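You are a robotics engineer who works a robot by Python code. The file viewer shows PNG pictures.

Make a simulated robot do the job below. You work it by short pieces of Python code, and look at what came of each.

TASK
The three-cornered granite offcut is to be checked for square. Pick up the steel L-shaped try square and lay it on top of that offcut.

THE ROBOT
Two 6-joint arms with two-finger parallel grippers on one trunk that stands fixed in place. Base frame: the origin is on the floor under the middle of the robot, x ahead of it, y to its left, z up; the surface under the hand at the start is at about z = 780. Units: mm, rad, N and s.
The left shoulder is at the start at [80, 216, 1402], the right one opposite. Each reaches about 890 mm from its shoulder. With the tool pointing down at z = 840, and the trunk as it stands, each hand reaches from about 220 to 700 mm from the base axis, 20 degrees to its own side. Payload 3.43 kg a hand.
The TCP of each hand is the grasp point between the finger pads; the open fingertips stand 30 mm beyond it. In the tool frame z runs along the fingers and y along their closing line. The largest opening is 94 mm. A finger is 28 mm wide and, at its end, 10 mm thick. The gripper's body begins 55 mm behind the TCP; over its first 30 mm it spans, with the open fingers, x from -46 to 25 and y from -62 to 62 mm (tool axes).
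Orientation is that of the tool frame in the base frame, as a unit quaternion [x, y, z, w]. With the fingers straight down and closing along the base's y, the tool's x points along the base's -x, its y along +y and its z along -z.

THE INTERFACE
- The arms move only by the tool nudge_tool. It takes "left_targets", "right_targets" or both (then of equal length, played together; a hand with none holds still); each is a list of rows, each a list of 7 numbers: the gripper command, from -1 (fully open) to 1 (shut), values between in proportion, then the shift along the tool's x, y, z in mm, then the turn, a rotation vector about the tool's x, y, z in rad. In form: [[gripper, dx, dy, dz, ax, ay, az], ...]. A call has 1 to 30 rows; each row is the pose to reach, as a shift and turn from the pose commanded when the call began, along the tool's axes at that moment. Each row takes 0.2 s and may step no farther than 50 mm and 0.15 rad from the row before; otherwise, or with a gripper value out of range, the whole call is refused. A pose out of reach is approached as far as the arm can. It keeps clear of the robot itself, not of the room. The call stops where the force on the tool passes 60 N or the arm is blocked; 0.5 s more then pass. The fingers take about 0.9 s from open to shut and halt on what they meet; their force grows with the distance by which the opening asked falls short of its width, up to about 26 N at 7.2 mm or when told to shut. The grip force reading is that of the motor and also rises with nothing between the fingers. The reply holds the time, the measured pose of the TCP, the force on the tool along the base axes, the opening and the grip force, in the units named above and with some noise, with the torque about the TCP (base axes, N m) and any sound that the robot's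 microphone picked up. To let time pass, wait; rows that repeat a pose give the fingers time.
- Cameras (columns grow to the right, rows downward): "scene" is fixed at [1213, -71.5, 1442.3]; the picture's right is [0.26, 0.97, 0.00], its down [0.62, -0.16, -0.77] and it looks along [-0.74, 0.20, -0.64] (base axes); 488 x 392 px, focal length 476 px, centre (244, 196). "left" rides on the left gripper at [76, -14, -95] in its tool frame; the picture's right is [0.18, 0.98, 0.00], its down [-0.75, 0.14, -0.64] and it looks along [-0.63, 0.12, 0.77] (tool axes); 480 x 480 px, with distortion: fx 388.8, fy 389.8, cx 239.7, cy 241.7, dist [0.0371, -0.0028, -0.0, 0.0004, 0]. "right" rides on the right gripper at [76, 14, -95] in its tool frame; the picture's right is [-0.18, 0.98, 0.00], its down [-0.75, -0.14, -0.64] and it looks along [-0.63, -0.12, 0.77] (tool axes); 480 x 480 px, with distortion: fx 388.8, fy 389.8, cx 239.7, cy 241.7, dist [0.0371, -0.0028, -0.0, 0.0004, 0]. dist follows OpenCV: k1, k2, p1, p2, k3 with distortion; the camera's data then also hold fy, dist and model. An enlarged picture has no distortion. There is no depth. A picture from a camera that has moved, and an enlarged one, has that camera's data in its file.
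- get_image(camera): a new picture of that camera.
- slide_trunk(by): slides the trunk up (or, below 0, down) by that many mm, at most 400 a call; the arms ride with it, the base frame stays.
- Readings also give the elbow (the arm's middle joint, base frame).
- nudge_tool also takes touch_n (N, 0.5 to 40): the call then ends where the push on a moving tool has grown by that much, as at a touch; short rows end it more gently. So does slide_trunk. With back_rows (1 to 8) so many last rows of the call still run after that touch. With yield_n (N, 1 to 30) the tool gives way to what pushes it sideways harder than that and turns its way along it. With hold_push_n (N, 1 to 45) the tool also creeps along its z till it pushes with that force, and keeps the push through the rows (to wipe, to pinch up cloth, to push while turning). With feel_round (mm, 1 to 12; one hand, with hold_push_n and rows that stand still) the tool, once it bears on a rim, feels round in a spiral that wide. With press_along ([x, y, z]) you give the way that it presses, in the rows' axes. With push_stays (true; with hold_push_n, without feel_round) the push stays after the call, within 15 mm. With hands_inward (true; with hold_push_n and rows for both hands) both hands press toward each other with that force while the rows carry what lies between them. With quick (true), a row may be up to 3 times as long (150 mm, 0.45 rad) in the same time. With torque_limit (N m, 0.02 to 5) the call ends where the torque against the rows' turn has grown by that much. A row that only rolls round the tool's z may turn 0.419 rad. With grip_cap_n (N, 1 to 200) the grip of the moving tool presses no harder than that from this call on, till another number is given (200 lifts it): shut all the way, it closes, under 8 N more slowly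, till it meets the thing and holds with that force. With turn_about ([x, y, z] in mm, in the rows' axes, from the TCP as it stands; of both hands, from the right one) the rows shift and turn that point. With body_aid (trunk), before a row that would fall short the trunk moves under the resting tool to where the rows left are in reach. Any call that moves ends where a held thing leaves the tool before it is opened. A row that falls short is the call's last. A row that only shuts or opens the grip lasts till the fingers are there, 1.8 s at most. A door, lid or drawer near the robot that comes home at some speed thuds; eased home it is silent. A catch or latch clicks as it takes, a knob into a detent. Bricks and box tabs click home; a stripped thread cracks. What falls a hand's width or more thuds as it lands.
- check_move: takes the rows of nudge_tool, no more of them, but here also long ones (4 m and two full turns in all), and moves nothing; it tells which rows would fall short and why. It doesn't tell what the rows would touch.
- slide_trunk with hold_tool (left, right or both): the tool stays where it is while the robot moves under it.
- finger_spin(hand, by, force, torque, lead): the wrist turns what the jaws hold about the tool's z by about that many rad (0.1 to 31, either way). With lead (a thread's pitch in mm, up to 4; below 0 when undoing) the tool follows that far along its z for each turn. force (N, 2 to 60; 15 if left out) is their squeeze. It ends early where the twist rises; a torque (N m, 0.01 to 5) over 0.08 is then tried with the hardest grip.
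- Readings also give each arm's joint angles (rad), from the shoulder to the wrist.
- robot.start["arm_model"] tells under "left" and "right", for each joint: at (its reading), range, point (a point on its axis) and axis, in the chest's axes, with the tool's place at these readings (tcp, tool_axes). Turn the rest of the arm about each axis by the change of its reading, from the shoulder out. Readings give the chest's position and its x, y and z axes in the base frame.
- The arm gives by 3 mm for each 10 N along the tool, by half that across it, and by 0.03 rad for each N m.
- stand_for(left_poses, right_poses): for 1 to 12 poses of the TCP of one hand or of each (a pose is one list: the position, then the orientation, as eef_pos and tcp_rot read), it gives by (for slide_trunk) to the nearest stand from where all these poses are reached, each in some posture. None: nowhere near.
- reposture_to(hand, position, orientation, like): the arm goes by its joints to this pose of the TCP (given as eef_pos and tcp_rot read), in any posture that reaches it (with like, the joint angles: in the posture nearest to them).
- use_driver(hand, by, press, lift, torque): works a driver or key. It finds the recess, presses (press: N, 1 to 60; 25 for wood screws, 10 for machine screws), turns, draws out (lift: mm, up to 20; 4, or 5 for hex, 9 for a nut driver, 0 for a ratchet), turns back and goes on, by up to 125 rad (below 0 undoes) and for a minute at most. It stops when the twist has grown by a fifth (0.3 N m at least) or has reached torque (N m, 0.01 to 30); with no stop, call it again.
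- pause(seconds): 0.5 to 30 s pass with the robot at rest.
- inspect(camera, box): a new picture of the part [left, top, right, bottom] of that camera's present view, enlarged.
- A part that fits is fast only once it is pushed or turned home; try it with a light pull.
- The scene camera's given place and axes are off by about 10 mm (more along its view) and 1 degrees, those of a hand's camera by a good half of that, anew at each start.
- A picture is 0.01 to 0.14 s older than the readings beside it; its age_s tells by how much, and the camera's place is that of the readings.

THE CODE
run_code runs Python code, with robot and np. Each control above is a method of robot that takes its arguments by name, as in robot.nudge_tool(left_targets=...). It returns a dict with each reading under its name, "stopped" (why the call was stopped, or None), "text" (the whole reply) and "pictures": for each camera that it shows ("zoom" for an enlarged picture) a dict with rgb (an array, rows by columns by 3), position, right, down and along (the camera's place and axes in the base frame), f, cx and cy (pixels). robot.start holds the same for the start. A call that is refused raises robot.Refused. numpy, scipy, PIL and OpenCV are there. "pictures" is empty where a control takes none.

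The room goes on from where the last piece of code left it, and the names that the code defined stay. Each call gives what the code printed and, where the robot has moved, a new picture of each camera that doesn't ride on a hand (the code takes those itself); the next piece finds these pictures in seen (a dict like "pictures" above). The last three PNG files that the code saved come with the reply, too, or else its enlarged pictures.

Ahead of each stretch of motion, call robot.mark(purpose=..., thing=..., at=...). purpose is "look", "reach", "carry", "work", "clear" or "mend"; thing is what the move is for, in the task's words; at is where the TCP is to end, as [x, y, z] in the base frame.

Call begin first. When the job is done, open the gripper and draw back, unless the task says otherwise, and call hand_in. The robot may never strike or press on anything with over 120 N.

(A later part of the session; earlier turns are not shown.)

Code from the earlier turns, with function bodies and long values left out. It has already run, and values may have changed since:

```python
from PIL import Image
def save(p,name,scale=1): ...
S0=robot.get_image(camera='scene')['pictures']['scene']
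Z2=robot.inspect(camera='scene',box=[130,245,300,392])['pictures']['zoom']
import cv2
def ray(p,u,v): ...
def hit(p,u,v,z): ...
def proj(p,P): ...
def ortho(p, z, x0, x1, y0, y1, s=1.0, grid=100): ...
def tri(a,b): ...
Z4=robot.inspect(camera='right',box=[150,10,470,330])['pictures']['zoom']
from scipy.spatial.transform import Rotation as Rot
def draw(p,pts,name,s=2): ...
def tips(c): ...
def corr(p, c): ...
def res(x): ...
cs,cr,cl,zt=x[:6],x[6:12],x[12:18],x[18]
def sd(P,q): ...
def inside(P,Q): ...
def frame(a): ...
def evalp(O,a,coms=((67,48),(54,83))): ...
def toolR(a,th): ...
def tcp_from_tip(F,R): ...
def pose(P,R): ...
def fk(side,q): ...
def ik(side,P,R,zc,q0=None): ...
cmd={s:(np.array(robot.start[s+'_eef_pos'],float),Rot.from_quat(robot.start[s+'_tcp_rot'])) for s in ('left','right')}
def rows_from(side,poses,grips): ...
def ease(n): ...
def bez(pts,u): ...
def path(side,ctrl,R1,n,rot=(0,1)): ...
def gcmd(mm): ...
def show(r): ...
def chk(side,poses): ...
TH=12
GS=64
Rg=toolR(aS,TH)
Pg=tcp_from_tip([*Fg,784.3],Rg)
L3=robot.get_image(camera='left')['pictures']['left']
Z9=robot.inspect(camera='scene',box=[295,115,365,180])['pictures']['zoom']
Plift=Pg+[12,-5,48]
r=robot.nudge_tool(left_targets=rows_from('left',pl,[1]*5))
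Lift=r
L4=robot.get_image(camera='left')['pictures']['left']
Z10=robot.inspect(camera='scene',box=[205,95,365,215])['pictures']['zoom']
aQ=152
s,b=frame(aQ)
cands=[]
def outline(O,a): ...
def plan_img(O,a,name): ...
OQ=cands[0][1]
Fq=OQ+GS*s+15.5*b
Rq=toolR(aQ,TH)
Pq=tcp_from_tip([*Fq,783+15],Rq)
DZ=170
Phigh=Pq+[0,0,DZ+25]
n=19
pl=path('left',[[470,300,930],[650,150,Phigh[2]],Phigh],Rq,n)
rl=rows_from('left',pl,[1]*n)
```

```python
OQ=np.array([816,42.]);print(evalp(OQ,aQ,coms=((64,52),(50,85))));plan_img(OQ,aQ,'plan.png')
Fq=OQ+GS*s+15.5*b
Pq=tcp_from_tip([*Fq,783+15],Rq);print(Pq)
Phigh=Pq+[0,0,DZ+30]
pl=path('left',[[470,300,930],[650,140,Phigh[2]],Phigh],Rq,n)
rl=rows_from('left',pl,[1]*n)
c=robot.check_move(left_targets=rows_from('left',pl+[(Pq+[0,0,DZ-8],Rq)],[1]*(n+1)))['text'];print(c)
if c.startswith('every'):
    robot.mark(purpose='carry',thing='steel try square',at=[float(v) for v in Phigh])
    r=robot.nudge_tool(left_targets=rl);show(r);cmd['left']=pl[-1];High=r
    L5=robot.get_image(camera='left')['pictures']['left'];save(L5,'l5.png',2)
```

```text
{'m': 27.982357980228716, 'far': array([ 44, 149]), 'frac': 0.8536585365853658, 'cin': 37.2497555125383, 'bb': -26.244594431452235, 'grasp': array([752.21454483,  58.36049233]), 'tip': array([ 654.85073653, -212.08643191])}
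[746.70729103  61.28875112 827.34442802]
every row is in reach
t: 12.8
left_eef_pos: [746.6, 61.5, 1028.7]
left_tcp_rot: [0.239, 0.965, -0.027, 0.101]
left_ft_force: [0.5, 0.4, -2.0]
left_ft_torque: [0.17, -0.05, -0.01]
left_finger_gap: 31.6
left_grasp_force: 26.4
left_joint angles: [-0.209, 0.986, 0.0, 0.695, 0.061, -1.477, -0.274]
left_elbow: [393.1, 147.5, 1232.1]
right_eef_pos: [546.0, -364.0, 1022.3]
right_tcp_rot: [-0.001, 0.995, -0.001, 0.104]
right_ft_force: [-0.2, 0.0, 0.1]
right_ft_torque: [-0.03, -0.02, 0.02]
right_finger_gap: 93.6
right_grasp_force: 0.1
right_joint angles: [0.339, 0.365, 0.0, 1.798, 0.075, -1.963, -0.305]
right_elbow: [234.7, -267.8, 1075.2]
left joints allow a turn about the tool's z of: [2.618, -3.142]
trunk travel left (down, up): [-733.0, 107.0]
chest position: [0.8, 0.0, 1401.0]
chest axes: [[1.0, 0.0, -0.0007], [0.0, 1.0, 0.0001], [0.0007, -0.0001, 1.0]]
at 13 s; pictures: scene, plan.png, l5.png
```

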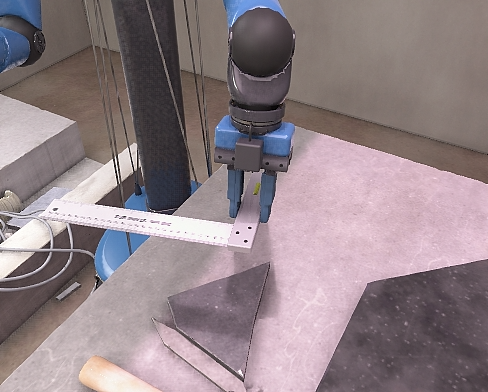

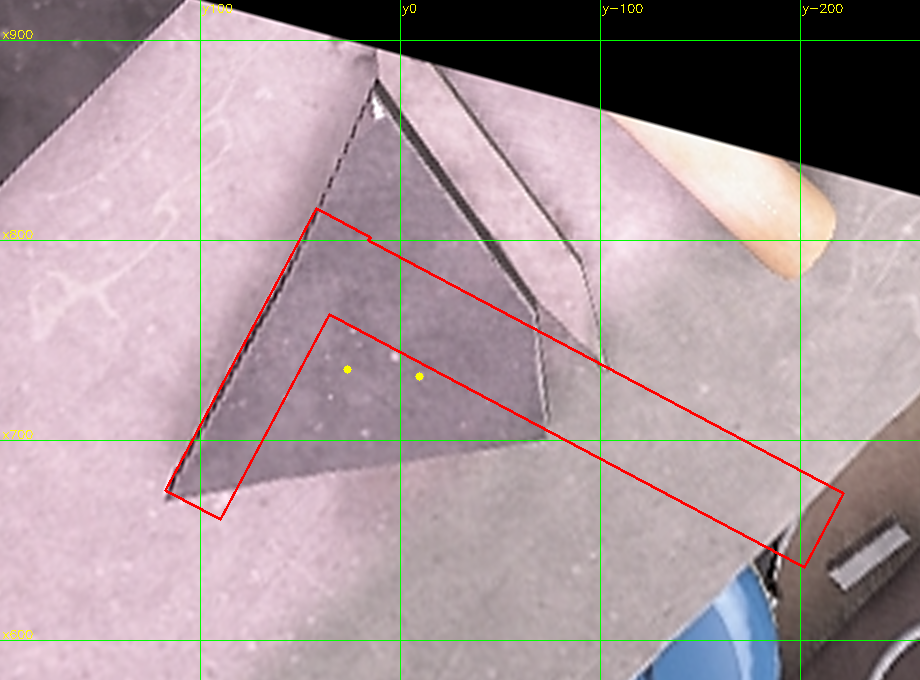

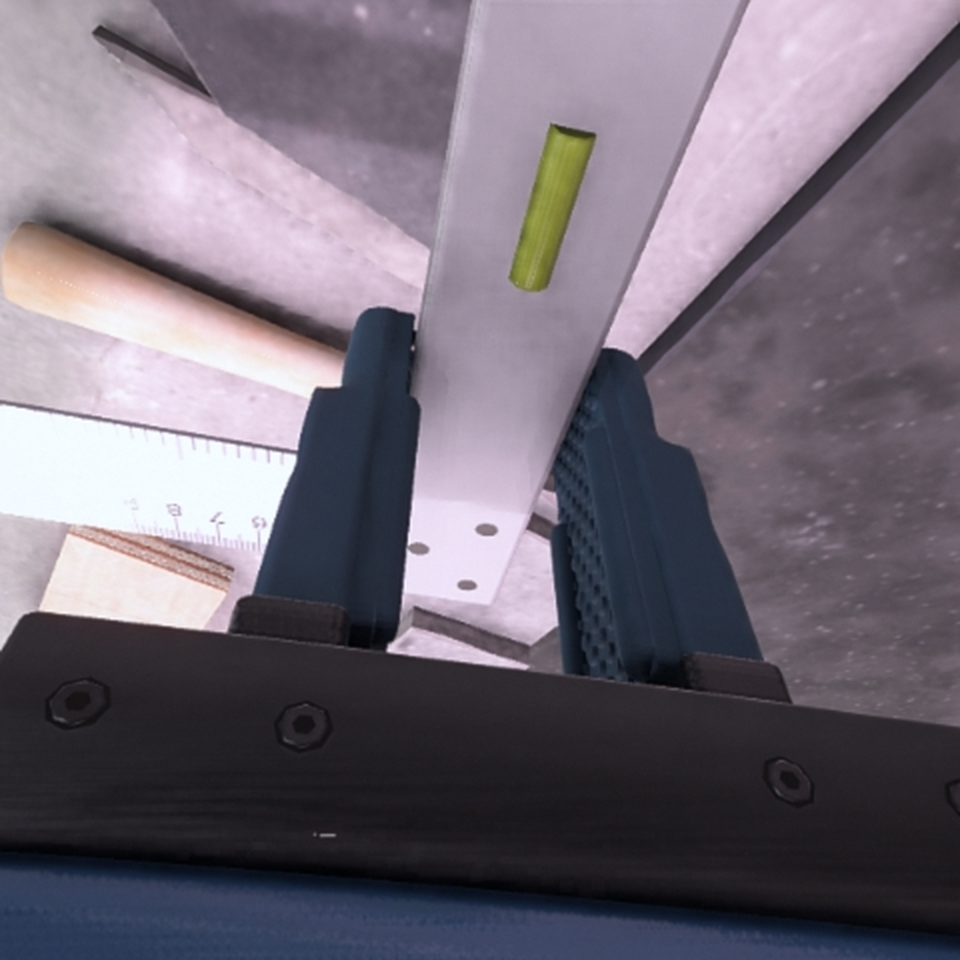

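```python
Z11=robot.inspect(camera='left',box=[180,230,300,340])['pictures']['zoom'];save(Z11,'z11.png')
print('far piece',hit(corr(L5,cl),235,315,795).round())
robot.mark(purpose='carry',thing='steel try square',at=[float(v) for v in Phigh-[0,0,DZ]])
r=robot.slide_trunk(by=-DZ);show(r);Low=r
for k in cmd: cmd[k]=(cmd[k][0]-[0,0,DZ],cmd[k][1])
L6=robot.get_image(camera='left')['pictures']['left'];save(L6,'l6.png',2)
Z12=robot.inspect(camera='scene',box=[60,200,310,392])['pictures']['zoom'];save(Z12,'z12.png',2)
```

```text
far piece [1209. -105.  795.]
t: 15.5
left_eef_pos: [745.4, 61.0, 859.3]
left_tcp_rot: [0.239, 0.965, -0.027, 0.102]
left_ft_force: [-0.8, -0.1, -2.2]
left_ft_torque: [0.15, -0.01, 0.01]
left_finger_gap: 31.6
left_grasp_force: 25.9
left_joint angles: [-0.209, 0.986, 0.0, 0.691, 0.061, -1.475, -0.274]
left_elbow: [393.7, 148.3, 1063.9]
right_eef_pos: [544.8, -364.6, 851.9]
right_tcp_rot: [-0.001, 0.995, -0.001, 0.104]
right_ft_force: [1.4, -0.3, 0.0]
right_ft_torque: [0.0, -0.01, 0.0]
right_finger_gap: 93.6
right_grasp_force: 0.1
right_joint angles: [0.339, 0.361, 0.0, 1.799, 0.075, -1.96, -0.305]
right_elbow: [234.7, -267.4, 905.0]
trunk travel left (down, up): [-563.0, 277.0]
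chest position: [-0.6, 0.5, 1232.6]
chest axes: [[1.0, 0.0, -0.0003], [0.0, 1.0, 0.0], [0.0003, 0.0, 1.0]]
at 16 s; pictures: scene, z11.png, l6.png, z12.png
```

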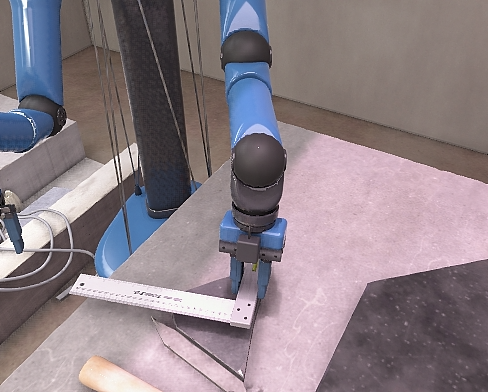

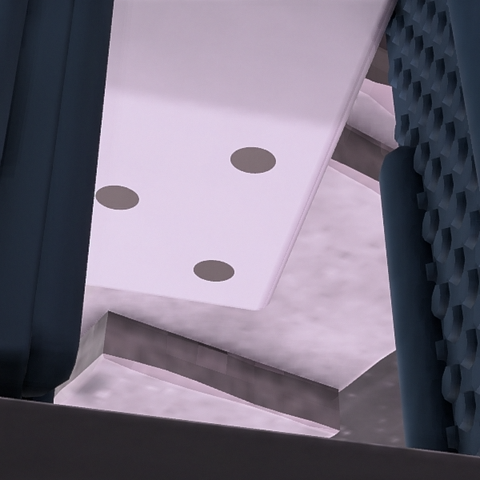

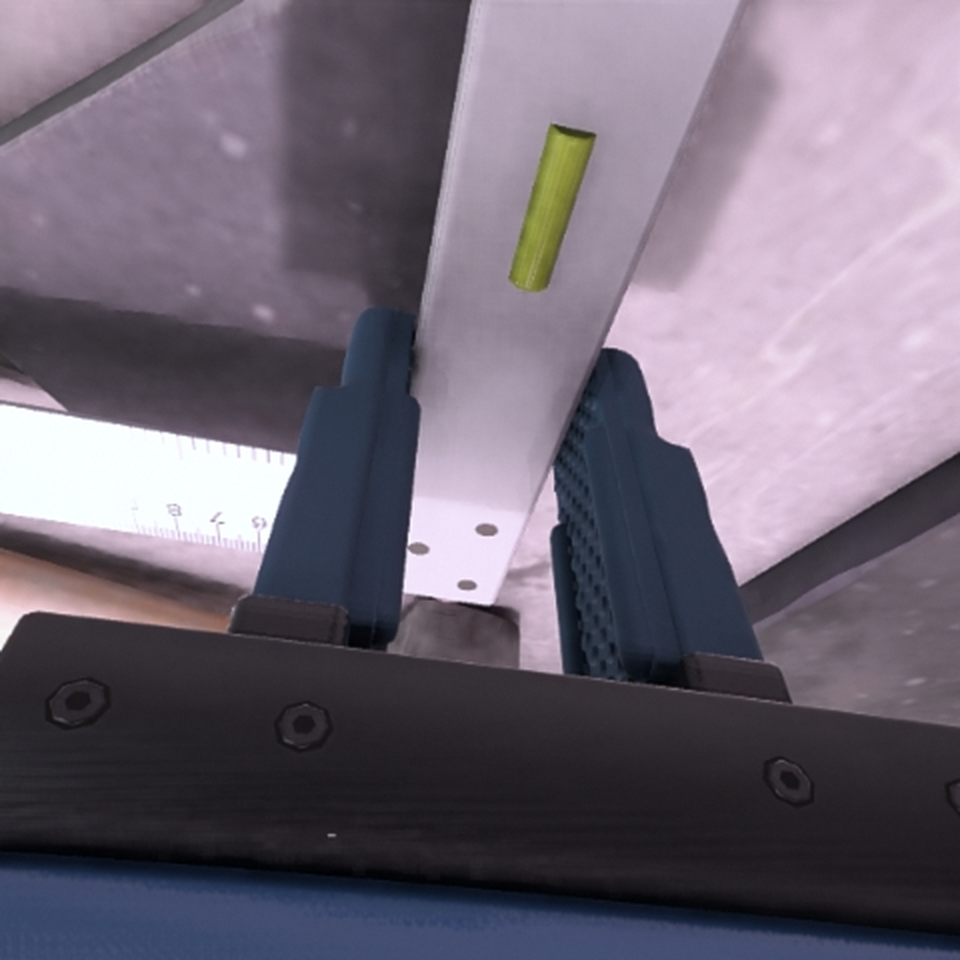

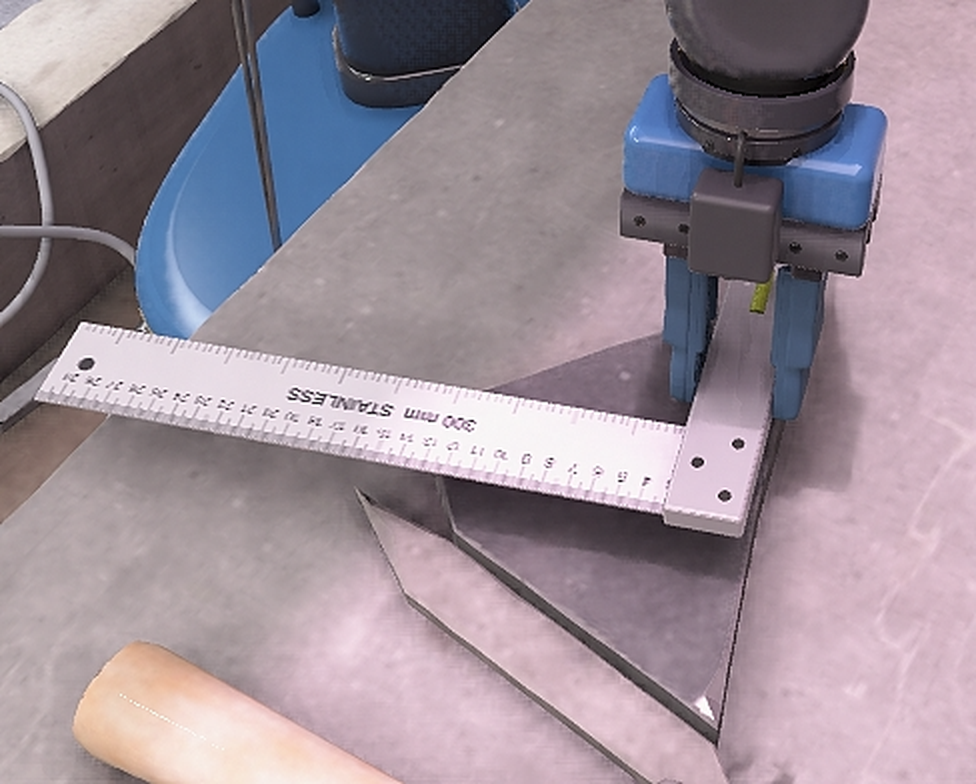

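```python
L6c=corr(L6,cl)
print('spots',tri((L6c,232/2,145/2),(corr(Z2,cs),258,113)),tri((L6c,263/2,313/2),(corr(Z2,cs),248,166)))
print('spots R',tri((L6c,232/2,145/2),(corr(Z4,cr),480/2,326/2)),tri((L6c,263/2,313/2),(corr(Z4,cr),437/2,464/2)))
for a,b_ in [((486,529),(738,443)),((418,548),(697,462)),((467,585),(724,495))]:
    print('rivet',tri((L6c,a[0]/2,a[1]/2),(corr(Z12,cs),b_[0]/2,b_[1]/2)))
# blade tip from two scene views of the rigidly held square
def in_tool(p,rd):
    P=np.array(rd['left_eef_pos']);Ri=Rot.from_quat(rd['left_tcp_rot']).inv()
    q=dict(p);q['position']=Ri.apply(p['position']-P)
    for k in ('right','down','along'): q[k]=Ri.apply(p[k])
    return q
A=in_tool(corr(Z10,cs),Lift);B=in_tool(corr(Z12,cs),Low)
Pl=np.array(Low['left_eef_pos']);Rl=Rot.from_quat(Low['left_tcp_rot'])
for nme,a,b_ in [('hole',(120,506),(86,363)),('tip in',(66,480),(81,322)),('tip out',(105,551),(35,400)),('riv',(795,318),(697,462)),('root in',(745,308),(686,427))]:
    t,e=tri((A,a[0]/2,a[1]/2),(B,b_[0]/2,b_[1]/2));print(nme,(Pl+Rl.apply(t)).round(1),e)
print('sliver tip',tri((corr(Z4,cr),58/2,457/2),(corr(Z2,cs),74,191)))
```

```text
spots (array([705.6,  19.4, 796. ]), np.float64(2.6)) (array([743.9,   4.2, 795.5]), np.float64(2.3))
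spots R (array([708.5,  18.5, 792.1]), np.float64(1.5)) (array([747. ,   3.3, 792.4]), np.float64(1.2))
rivet (array([783.3,  48.8, 837.9]), np.float64(2.2))
rivet (array([787.6,  30.8, 837.4]), np.float64(2.1))
rivet (array([805.5,  37.1, 837.7]), np.float64(2.3))
hole [ 664.3 -204.1  829.2] 0.7
tip in [ 640.5 -205.9  829.7] 1.3
tip out [ 677.  -225.   828.1] 1.8
riv [788.2  29.5 840.2] 1.6
root in [766.5  30.4 834.7] 1.8
sliver tip (array([ 727.7, -103.4,  788.2]), np.float64(0.1))
at 16 s; pictures: none, as the robot has not moved
```

```python
Pd=cmd['left'][0]+[1,-1,-37]
robot.mark(purpose='carry',thing='steel try square',at=[float(v) for v in Pq])
P0=cmd['left'][0]
pl=[(P0+(Pd-P0)*f,Rq) for f in np.array([5,10,15,20,24,27,29,31,33,35,37])/37]
r=robot.nudge_tool(left_targets=rows_from('left',pl,[1]*len(pl)),touch_n=3);show(r);Down=r
cmd['left']=pl[-1] if not r['stopped'] else (np.array(r['left_eef_pos']),Rot.from_quat(r['left_tcp_rot']))
L7=robot.get_image(camera='left')['pictures']['left'];save(L7,'l7.png',2)
Z13=robot.inspect(camera='scene',box=[140,250,290,392])['pictures']['zoom'];save(Z13,'z13.png',2)
```

```text
t: 17.9
left_eef_pos: [748.4, 60.6, 830.5]
left_tcp_rot: [0.239, 0.965, -0.027, 0.102]
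left_ft_force: [0.4, -0.4, -0.6]
left_ft_torque: [0.1, -0.11, 0.05]
left_finger_gap: 31.6
left_grasp_force: 26.3
left_joint angles: [-0.209, 1.016, 0.0, 0.539, 0.061, -1.353, -0.283]
left_elbow: [398.0, 147.5, 1071.3]
right_eef_pos: [546.3, -364.4, 852.3]
right_tcp_rot: [-0.001, 0.995, 0.0, 0.104]
right_ft_force: [0.4, -0.5, 0.0]
right_ft_torque: [-0.02, 0.04, 0.01]
right_finger_gap: 93.6
right_grasp_force: 0.1
right_joint angles: [0.339, 0.361, 0.0, 1.798, 0.075, -1.96, -0.305]
right_elbow: [234.7, -267.4, 905.0]
left joints allow a turn about the tool's z of: [2.618, -3.142]
trunk travel left (down, up): [-565.0, 275.0]
chest position: [-0.4, 0.4, 1232.5]
chest axes: [[1.0, 0.0, -0.0004], [0.0, 1.0, 0.0001], [0.0004, -0.0001, 1.0]]
stopped in row 9 (left hand): the force on the tool changed by as much as was asked; the commanded pose now lies on the row's line, as far along as the tool got
at 18 s; pictures: scene, l7.png, z13.png
```

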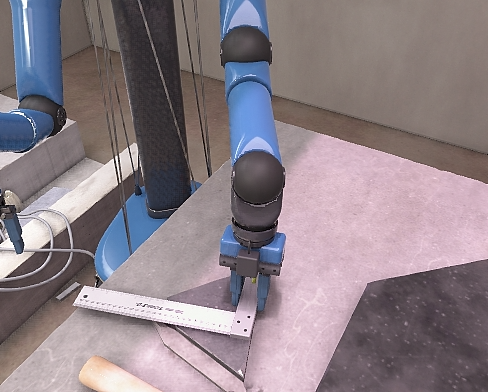

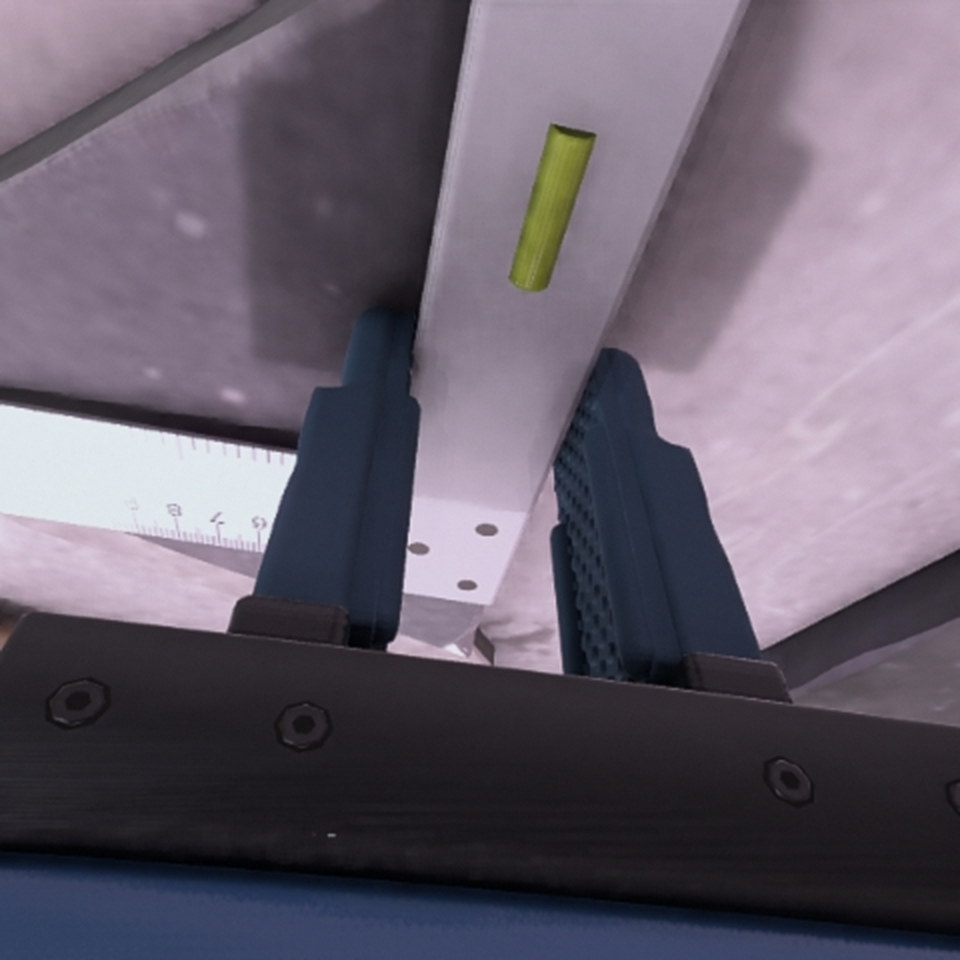

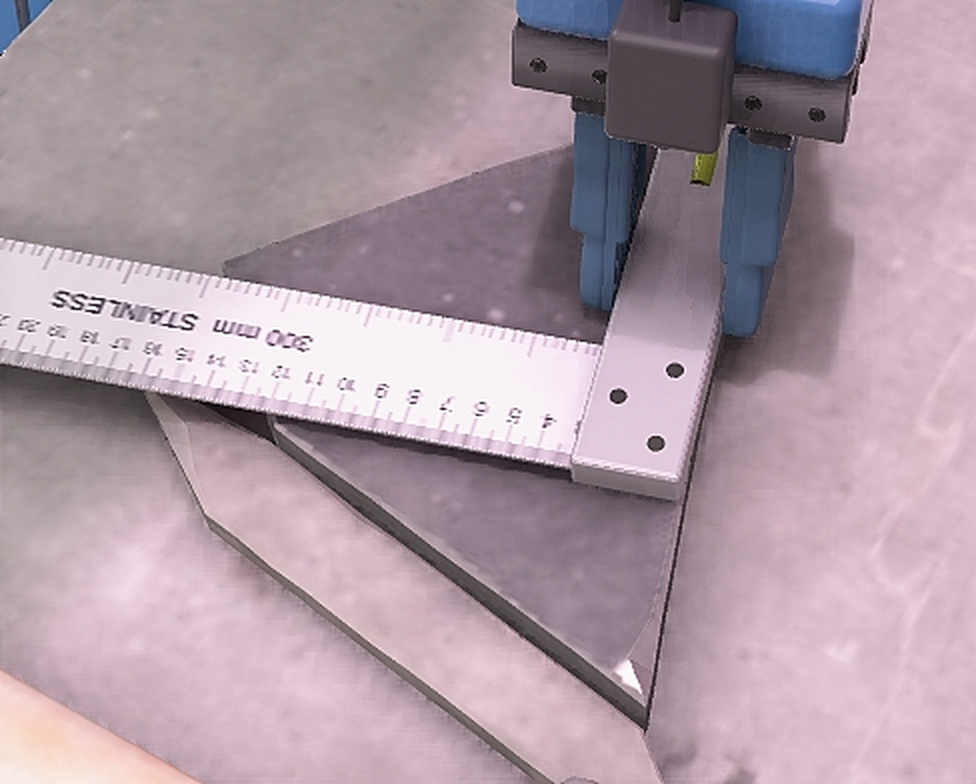

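```python
P0,R0c=cmd['left']
Pout=P0+[-85,45,105]
robot.mark(purpose='clear',thing='steel try square',at=[float(v) for v in Pout])
r=robot.nudge_tool(left_targets=[[gcmd(62),0,0,0,0,0,0]]);print(r['left_finger_gap'],r['left_ft_force'],r['stopped'],[l for l in r['text'].split('\n') if 'sound' in l or 'hear' in l])
if r['left_finger_gap']>55:
    n=8
    pl=path('left',[P0+[-3,2,65],Pout],R0c,n)
    rl=rows_from('left',pl,np.linspace(gcmd(62),-1,n))
    c=robot.check_move(left_targets=rl)['text'];print(c)
    if c.startswith('every'):
        r=robot.nudge_tool(left_targets=rl);show(r);cmd['left']=pl[-1]
L8=robot.get_image(camera='left')['pictures']['left'];save(L8,'l8.png',2)
Z14=robot.inspect(camera='scene',box=[60,220,300,392])['pictures']['zoom'];save(Z14,'z14.png',2)
```

```text
61.5 [0.5, -0.2, -0.1] None []
every row is in reach
t: 20.6
left_eef_pos: [662.0, 104.1, 935.7]
left_tcp_rot: [0.242, 0.964, -0.023, 0.105]
left_ft_force: [-0.5, 0.0, 0.3]
left_ft_torque: [0.03, -0.04, 0.01]
left_finger_gap: 93.6
left_grasp_force: 0.1
left_joint angles: [-0.168, 0.724, 0.0, 1.452, 0.068, -1.97, -0.29]
left_elbow: [344.1, 170.7, 987.2]
right_eef_pos: [546.3, -364.4, 852.4]
right_tcp_rot: [-0.001, 0.995, -0.001, 0.104]
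right_ft_force: [0.1, 0.0, 0.5]
right_ft_torque: [-0.02, 0.03, 0.01]
right_finger_gap: 93.6
right_grasp_force: 0.1
right_joint angles: [0.339, 0.361, 0.0, 1.798, 0.075, -1.96, -0.305]
right_elbow: [234.7, -267.4, 905.0]
left joints allow a turn about the tool's z of: [2.618, -3.142]
trunk travel left (down, up): [-565.0, 275.0]
chest position: [-0.5, 0.4, 1232.5]
chest axes: [[1.0, 0.0, -0.0003], [0.0, 1.0, 0.0001], [0.0003, -0.0001, 1.0]]
at 21 s; pictures: scene, l8.png, z14.png
```

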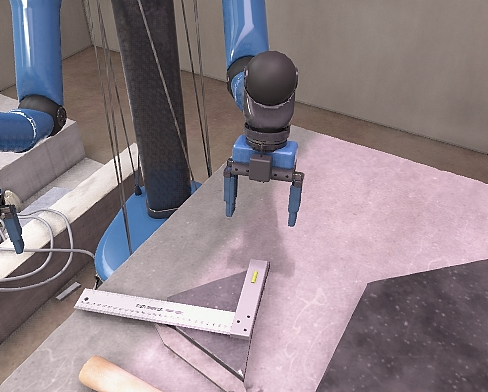

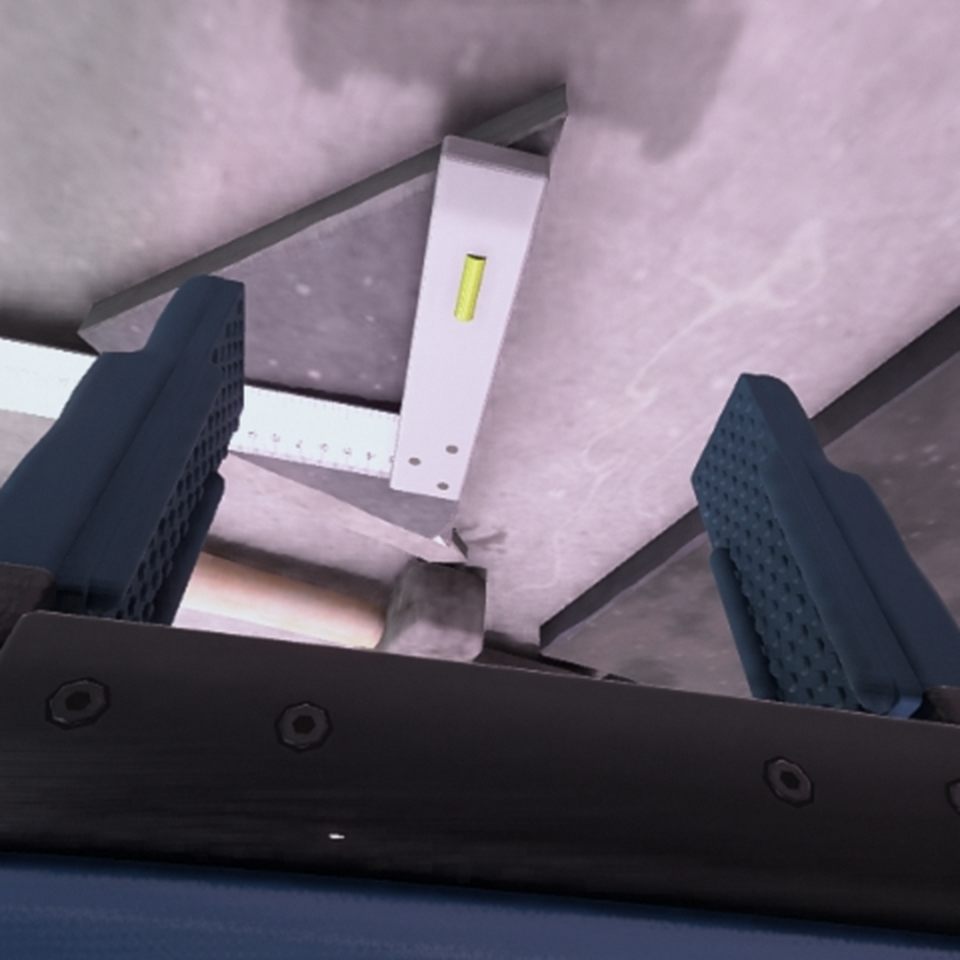

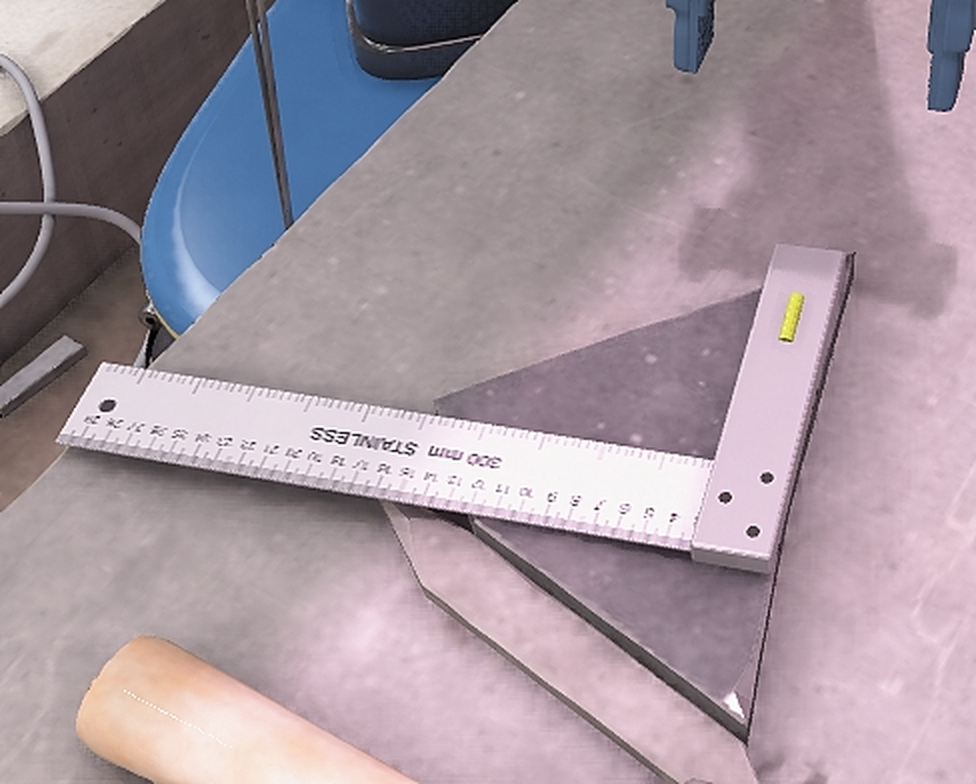

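```python
Z15=robot.inspect(camera='scene',box=[60,220,300,392])['pictures']['zoom']
print('change',np.abs(cv2.GaussianBlur(Z15['rgb'].astype(np.float32),(0,0),2)-cv2.GaussianBlur(Z14['rgb'].astype(np.float32),(0,0),2)).max())
Zc=corr(Z14,cs);L8c=corr(L8,cl)
rv=[tri((L8c,a[0]/2,a[1]/2),(Zc,b_[0]/2,b_[1]/2))[0] for a,b_ in [((451,449),(766,477)),((414,461),(725,497)),((443,486),(752,531))]];print(np.array(rv))
d0=np.linalg.norm(np.array([664.3,-204.1,829.2])-[788.2,29.5,840.2])
rv1=hit(Zc,725/2,497/2,808)
for z in (785,790,795,800): print(z,np.linalg.norm(hit(Zc,106/2,405/2,z)-rv1).round(1),'want',d0.round(1))
for nme,a,b_ in [('B',(117,141),(435,401)),('D',(312,338),(733,704)),('sliver',(108,263),(426,590))]:
    print(nme,hit(corr(Z2,cs),*a,795).round(1),hit(Zc,b_[0]/2,b_[1]/2,795).round(1))
Z16=robot.inspect(camera='scene',box=[65,275,185,350])['pictures']['zoom'];save(Z16,'z16.png',2)
```

```text
change 1.3137054
[[784.9  46.7 810.3]
 [789.1  29.1 809.5]
 [807.1  35.2 810.2]]
785 269.6 want 264.7
790 266.3 want 264.7
795 263.1 want 264.7
800 260.1 want 264.7
B [702.2 -72.4 795. ] [701.8 -73.1 795. ]
D [864.4  12.3 795. ] [865.1  11.7 795. ]
sliver [788.  -89.8 795. ] [789.5 -88.8 795. ]
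at 21 s; pictures: z16.png
```

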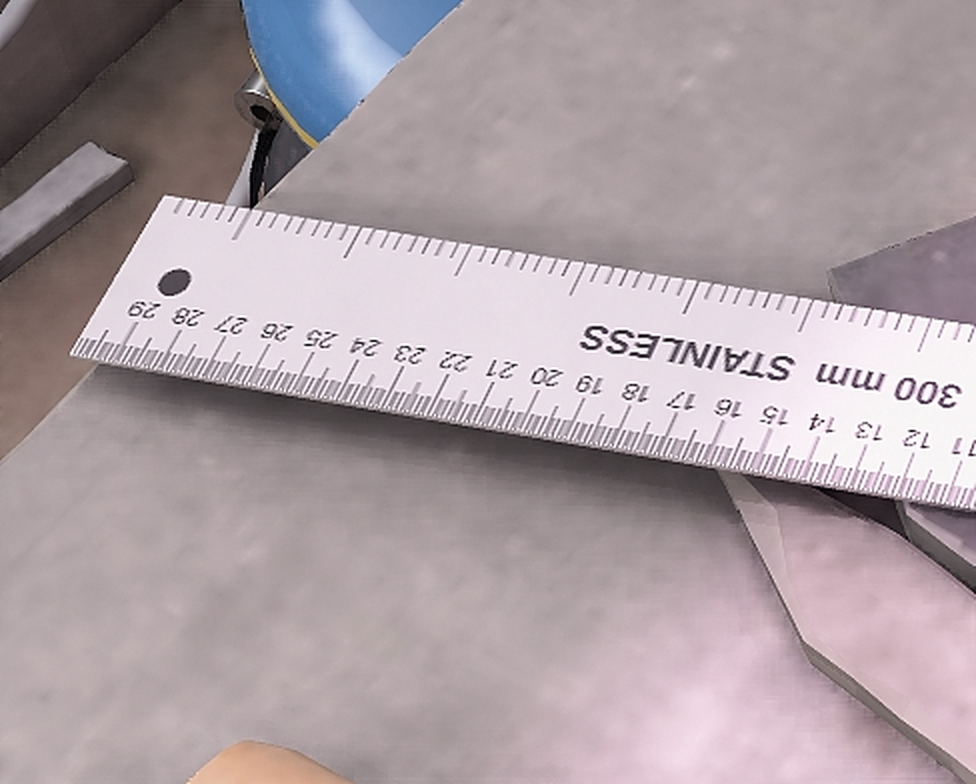

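Request:
hand_in()

```text
Handed in.
```

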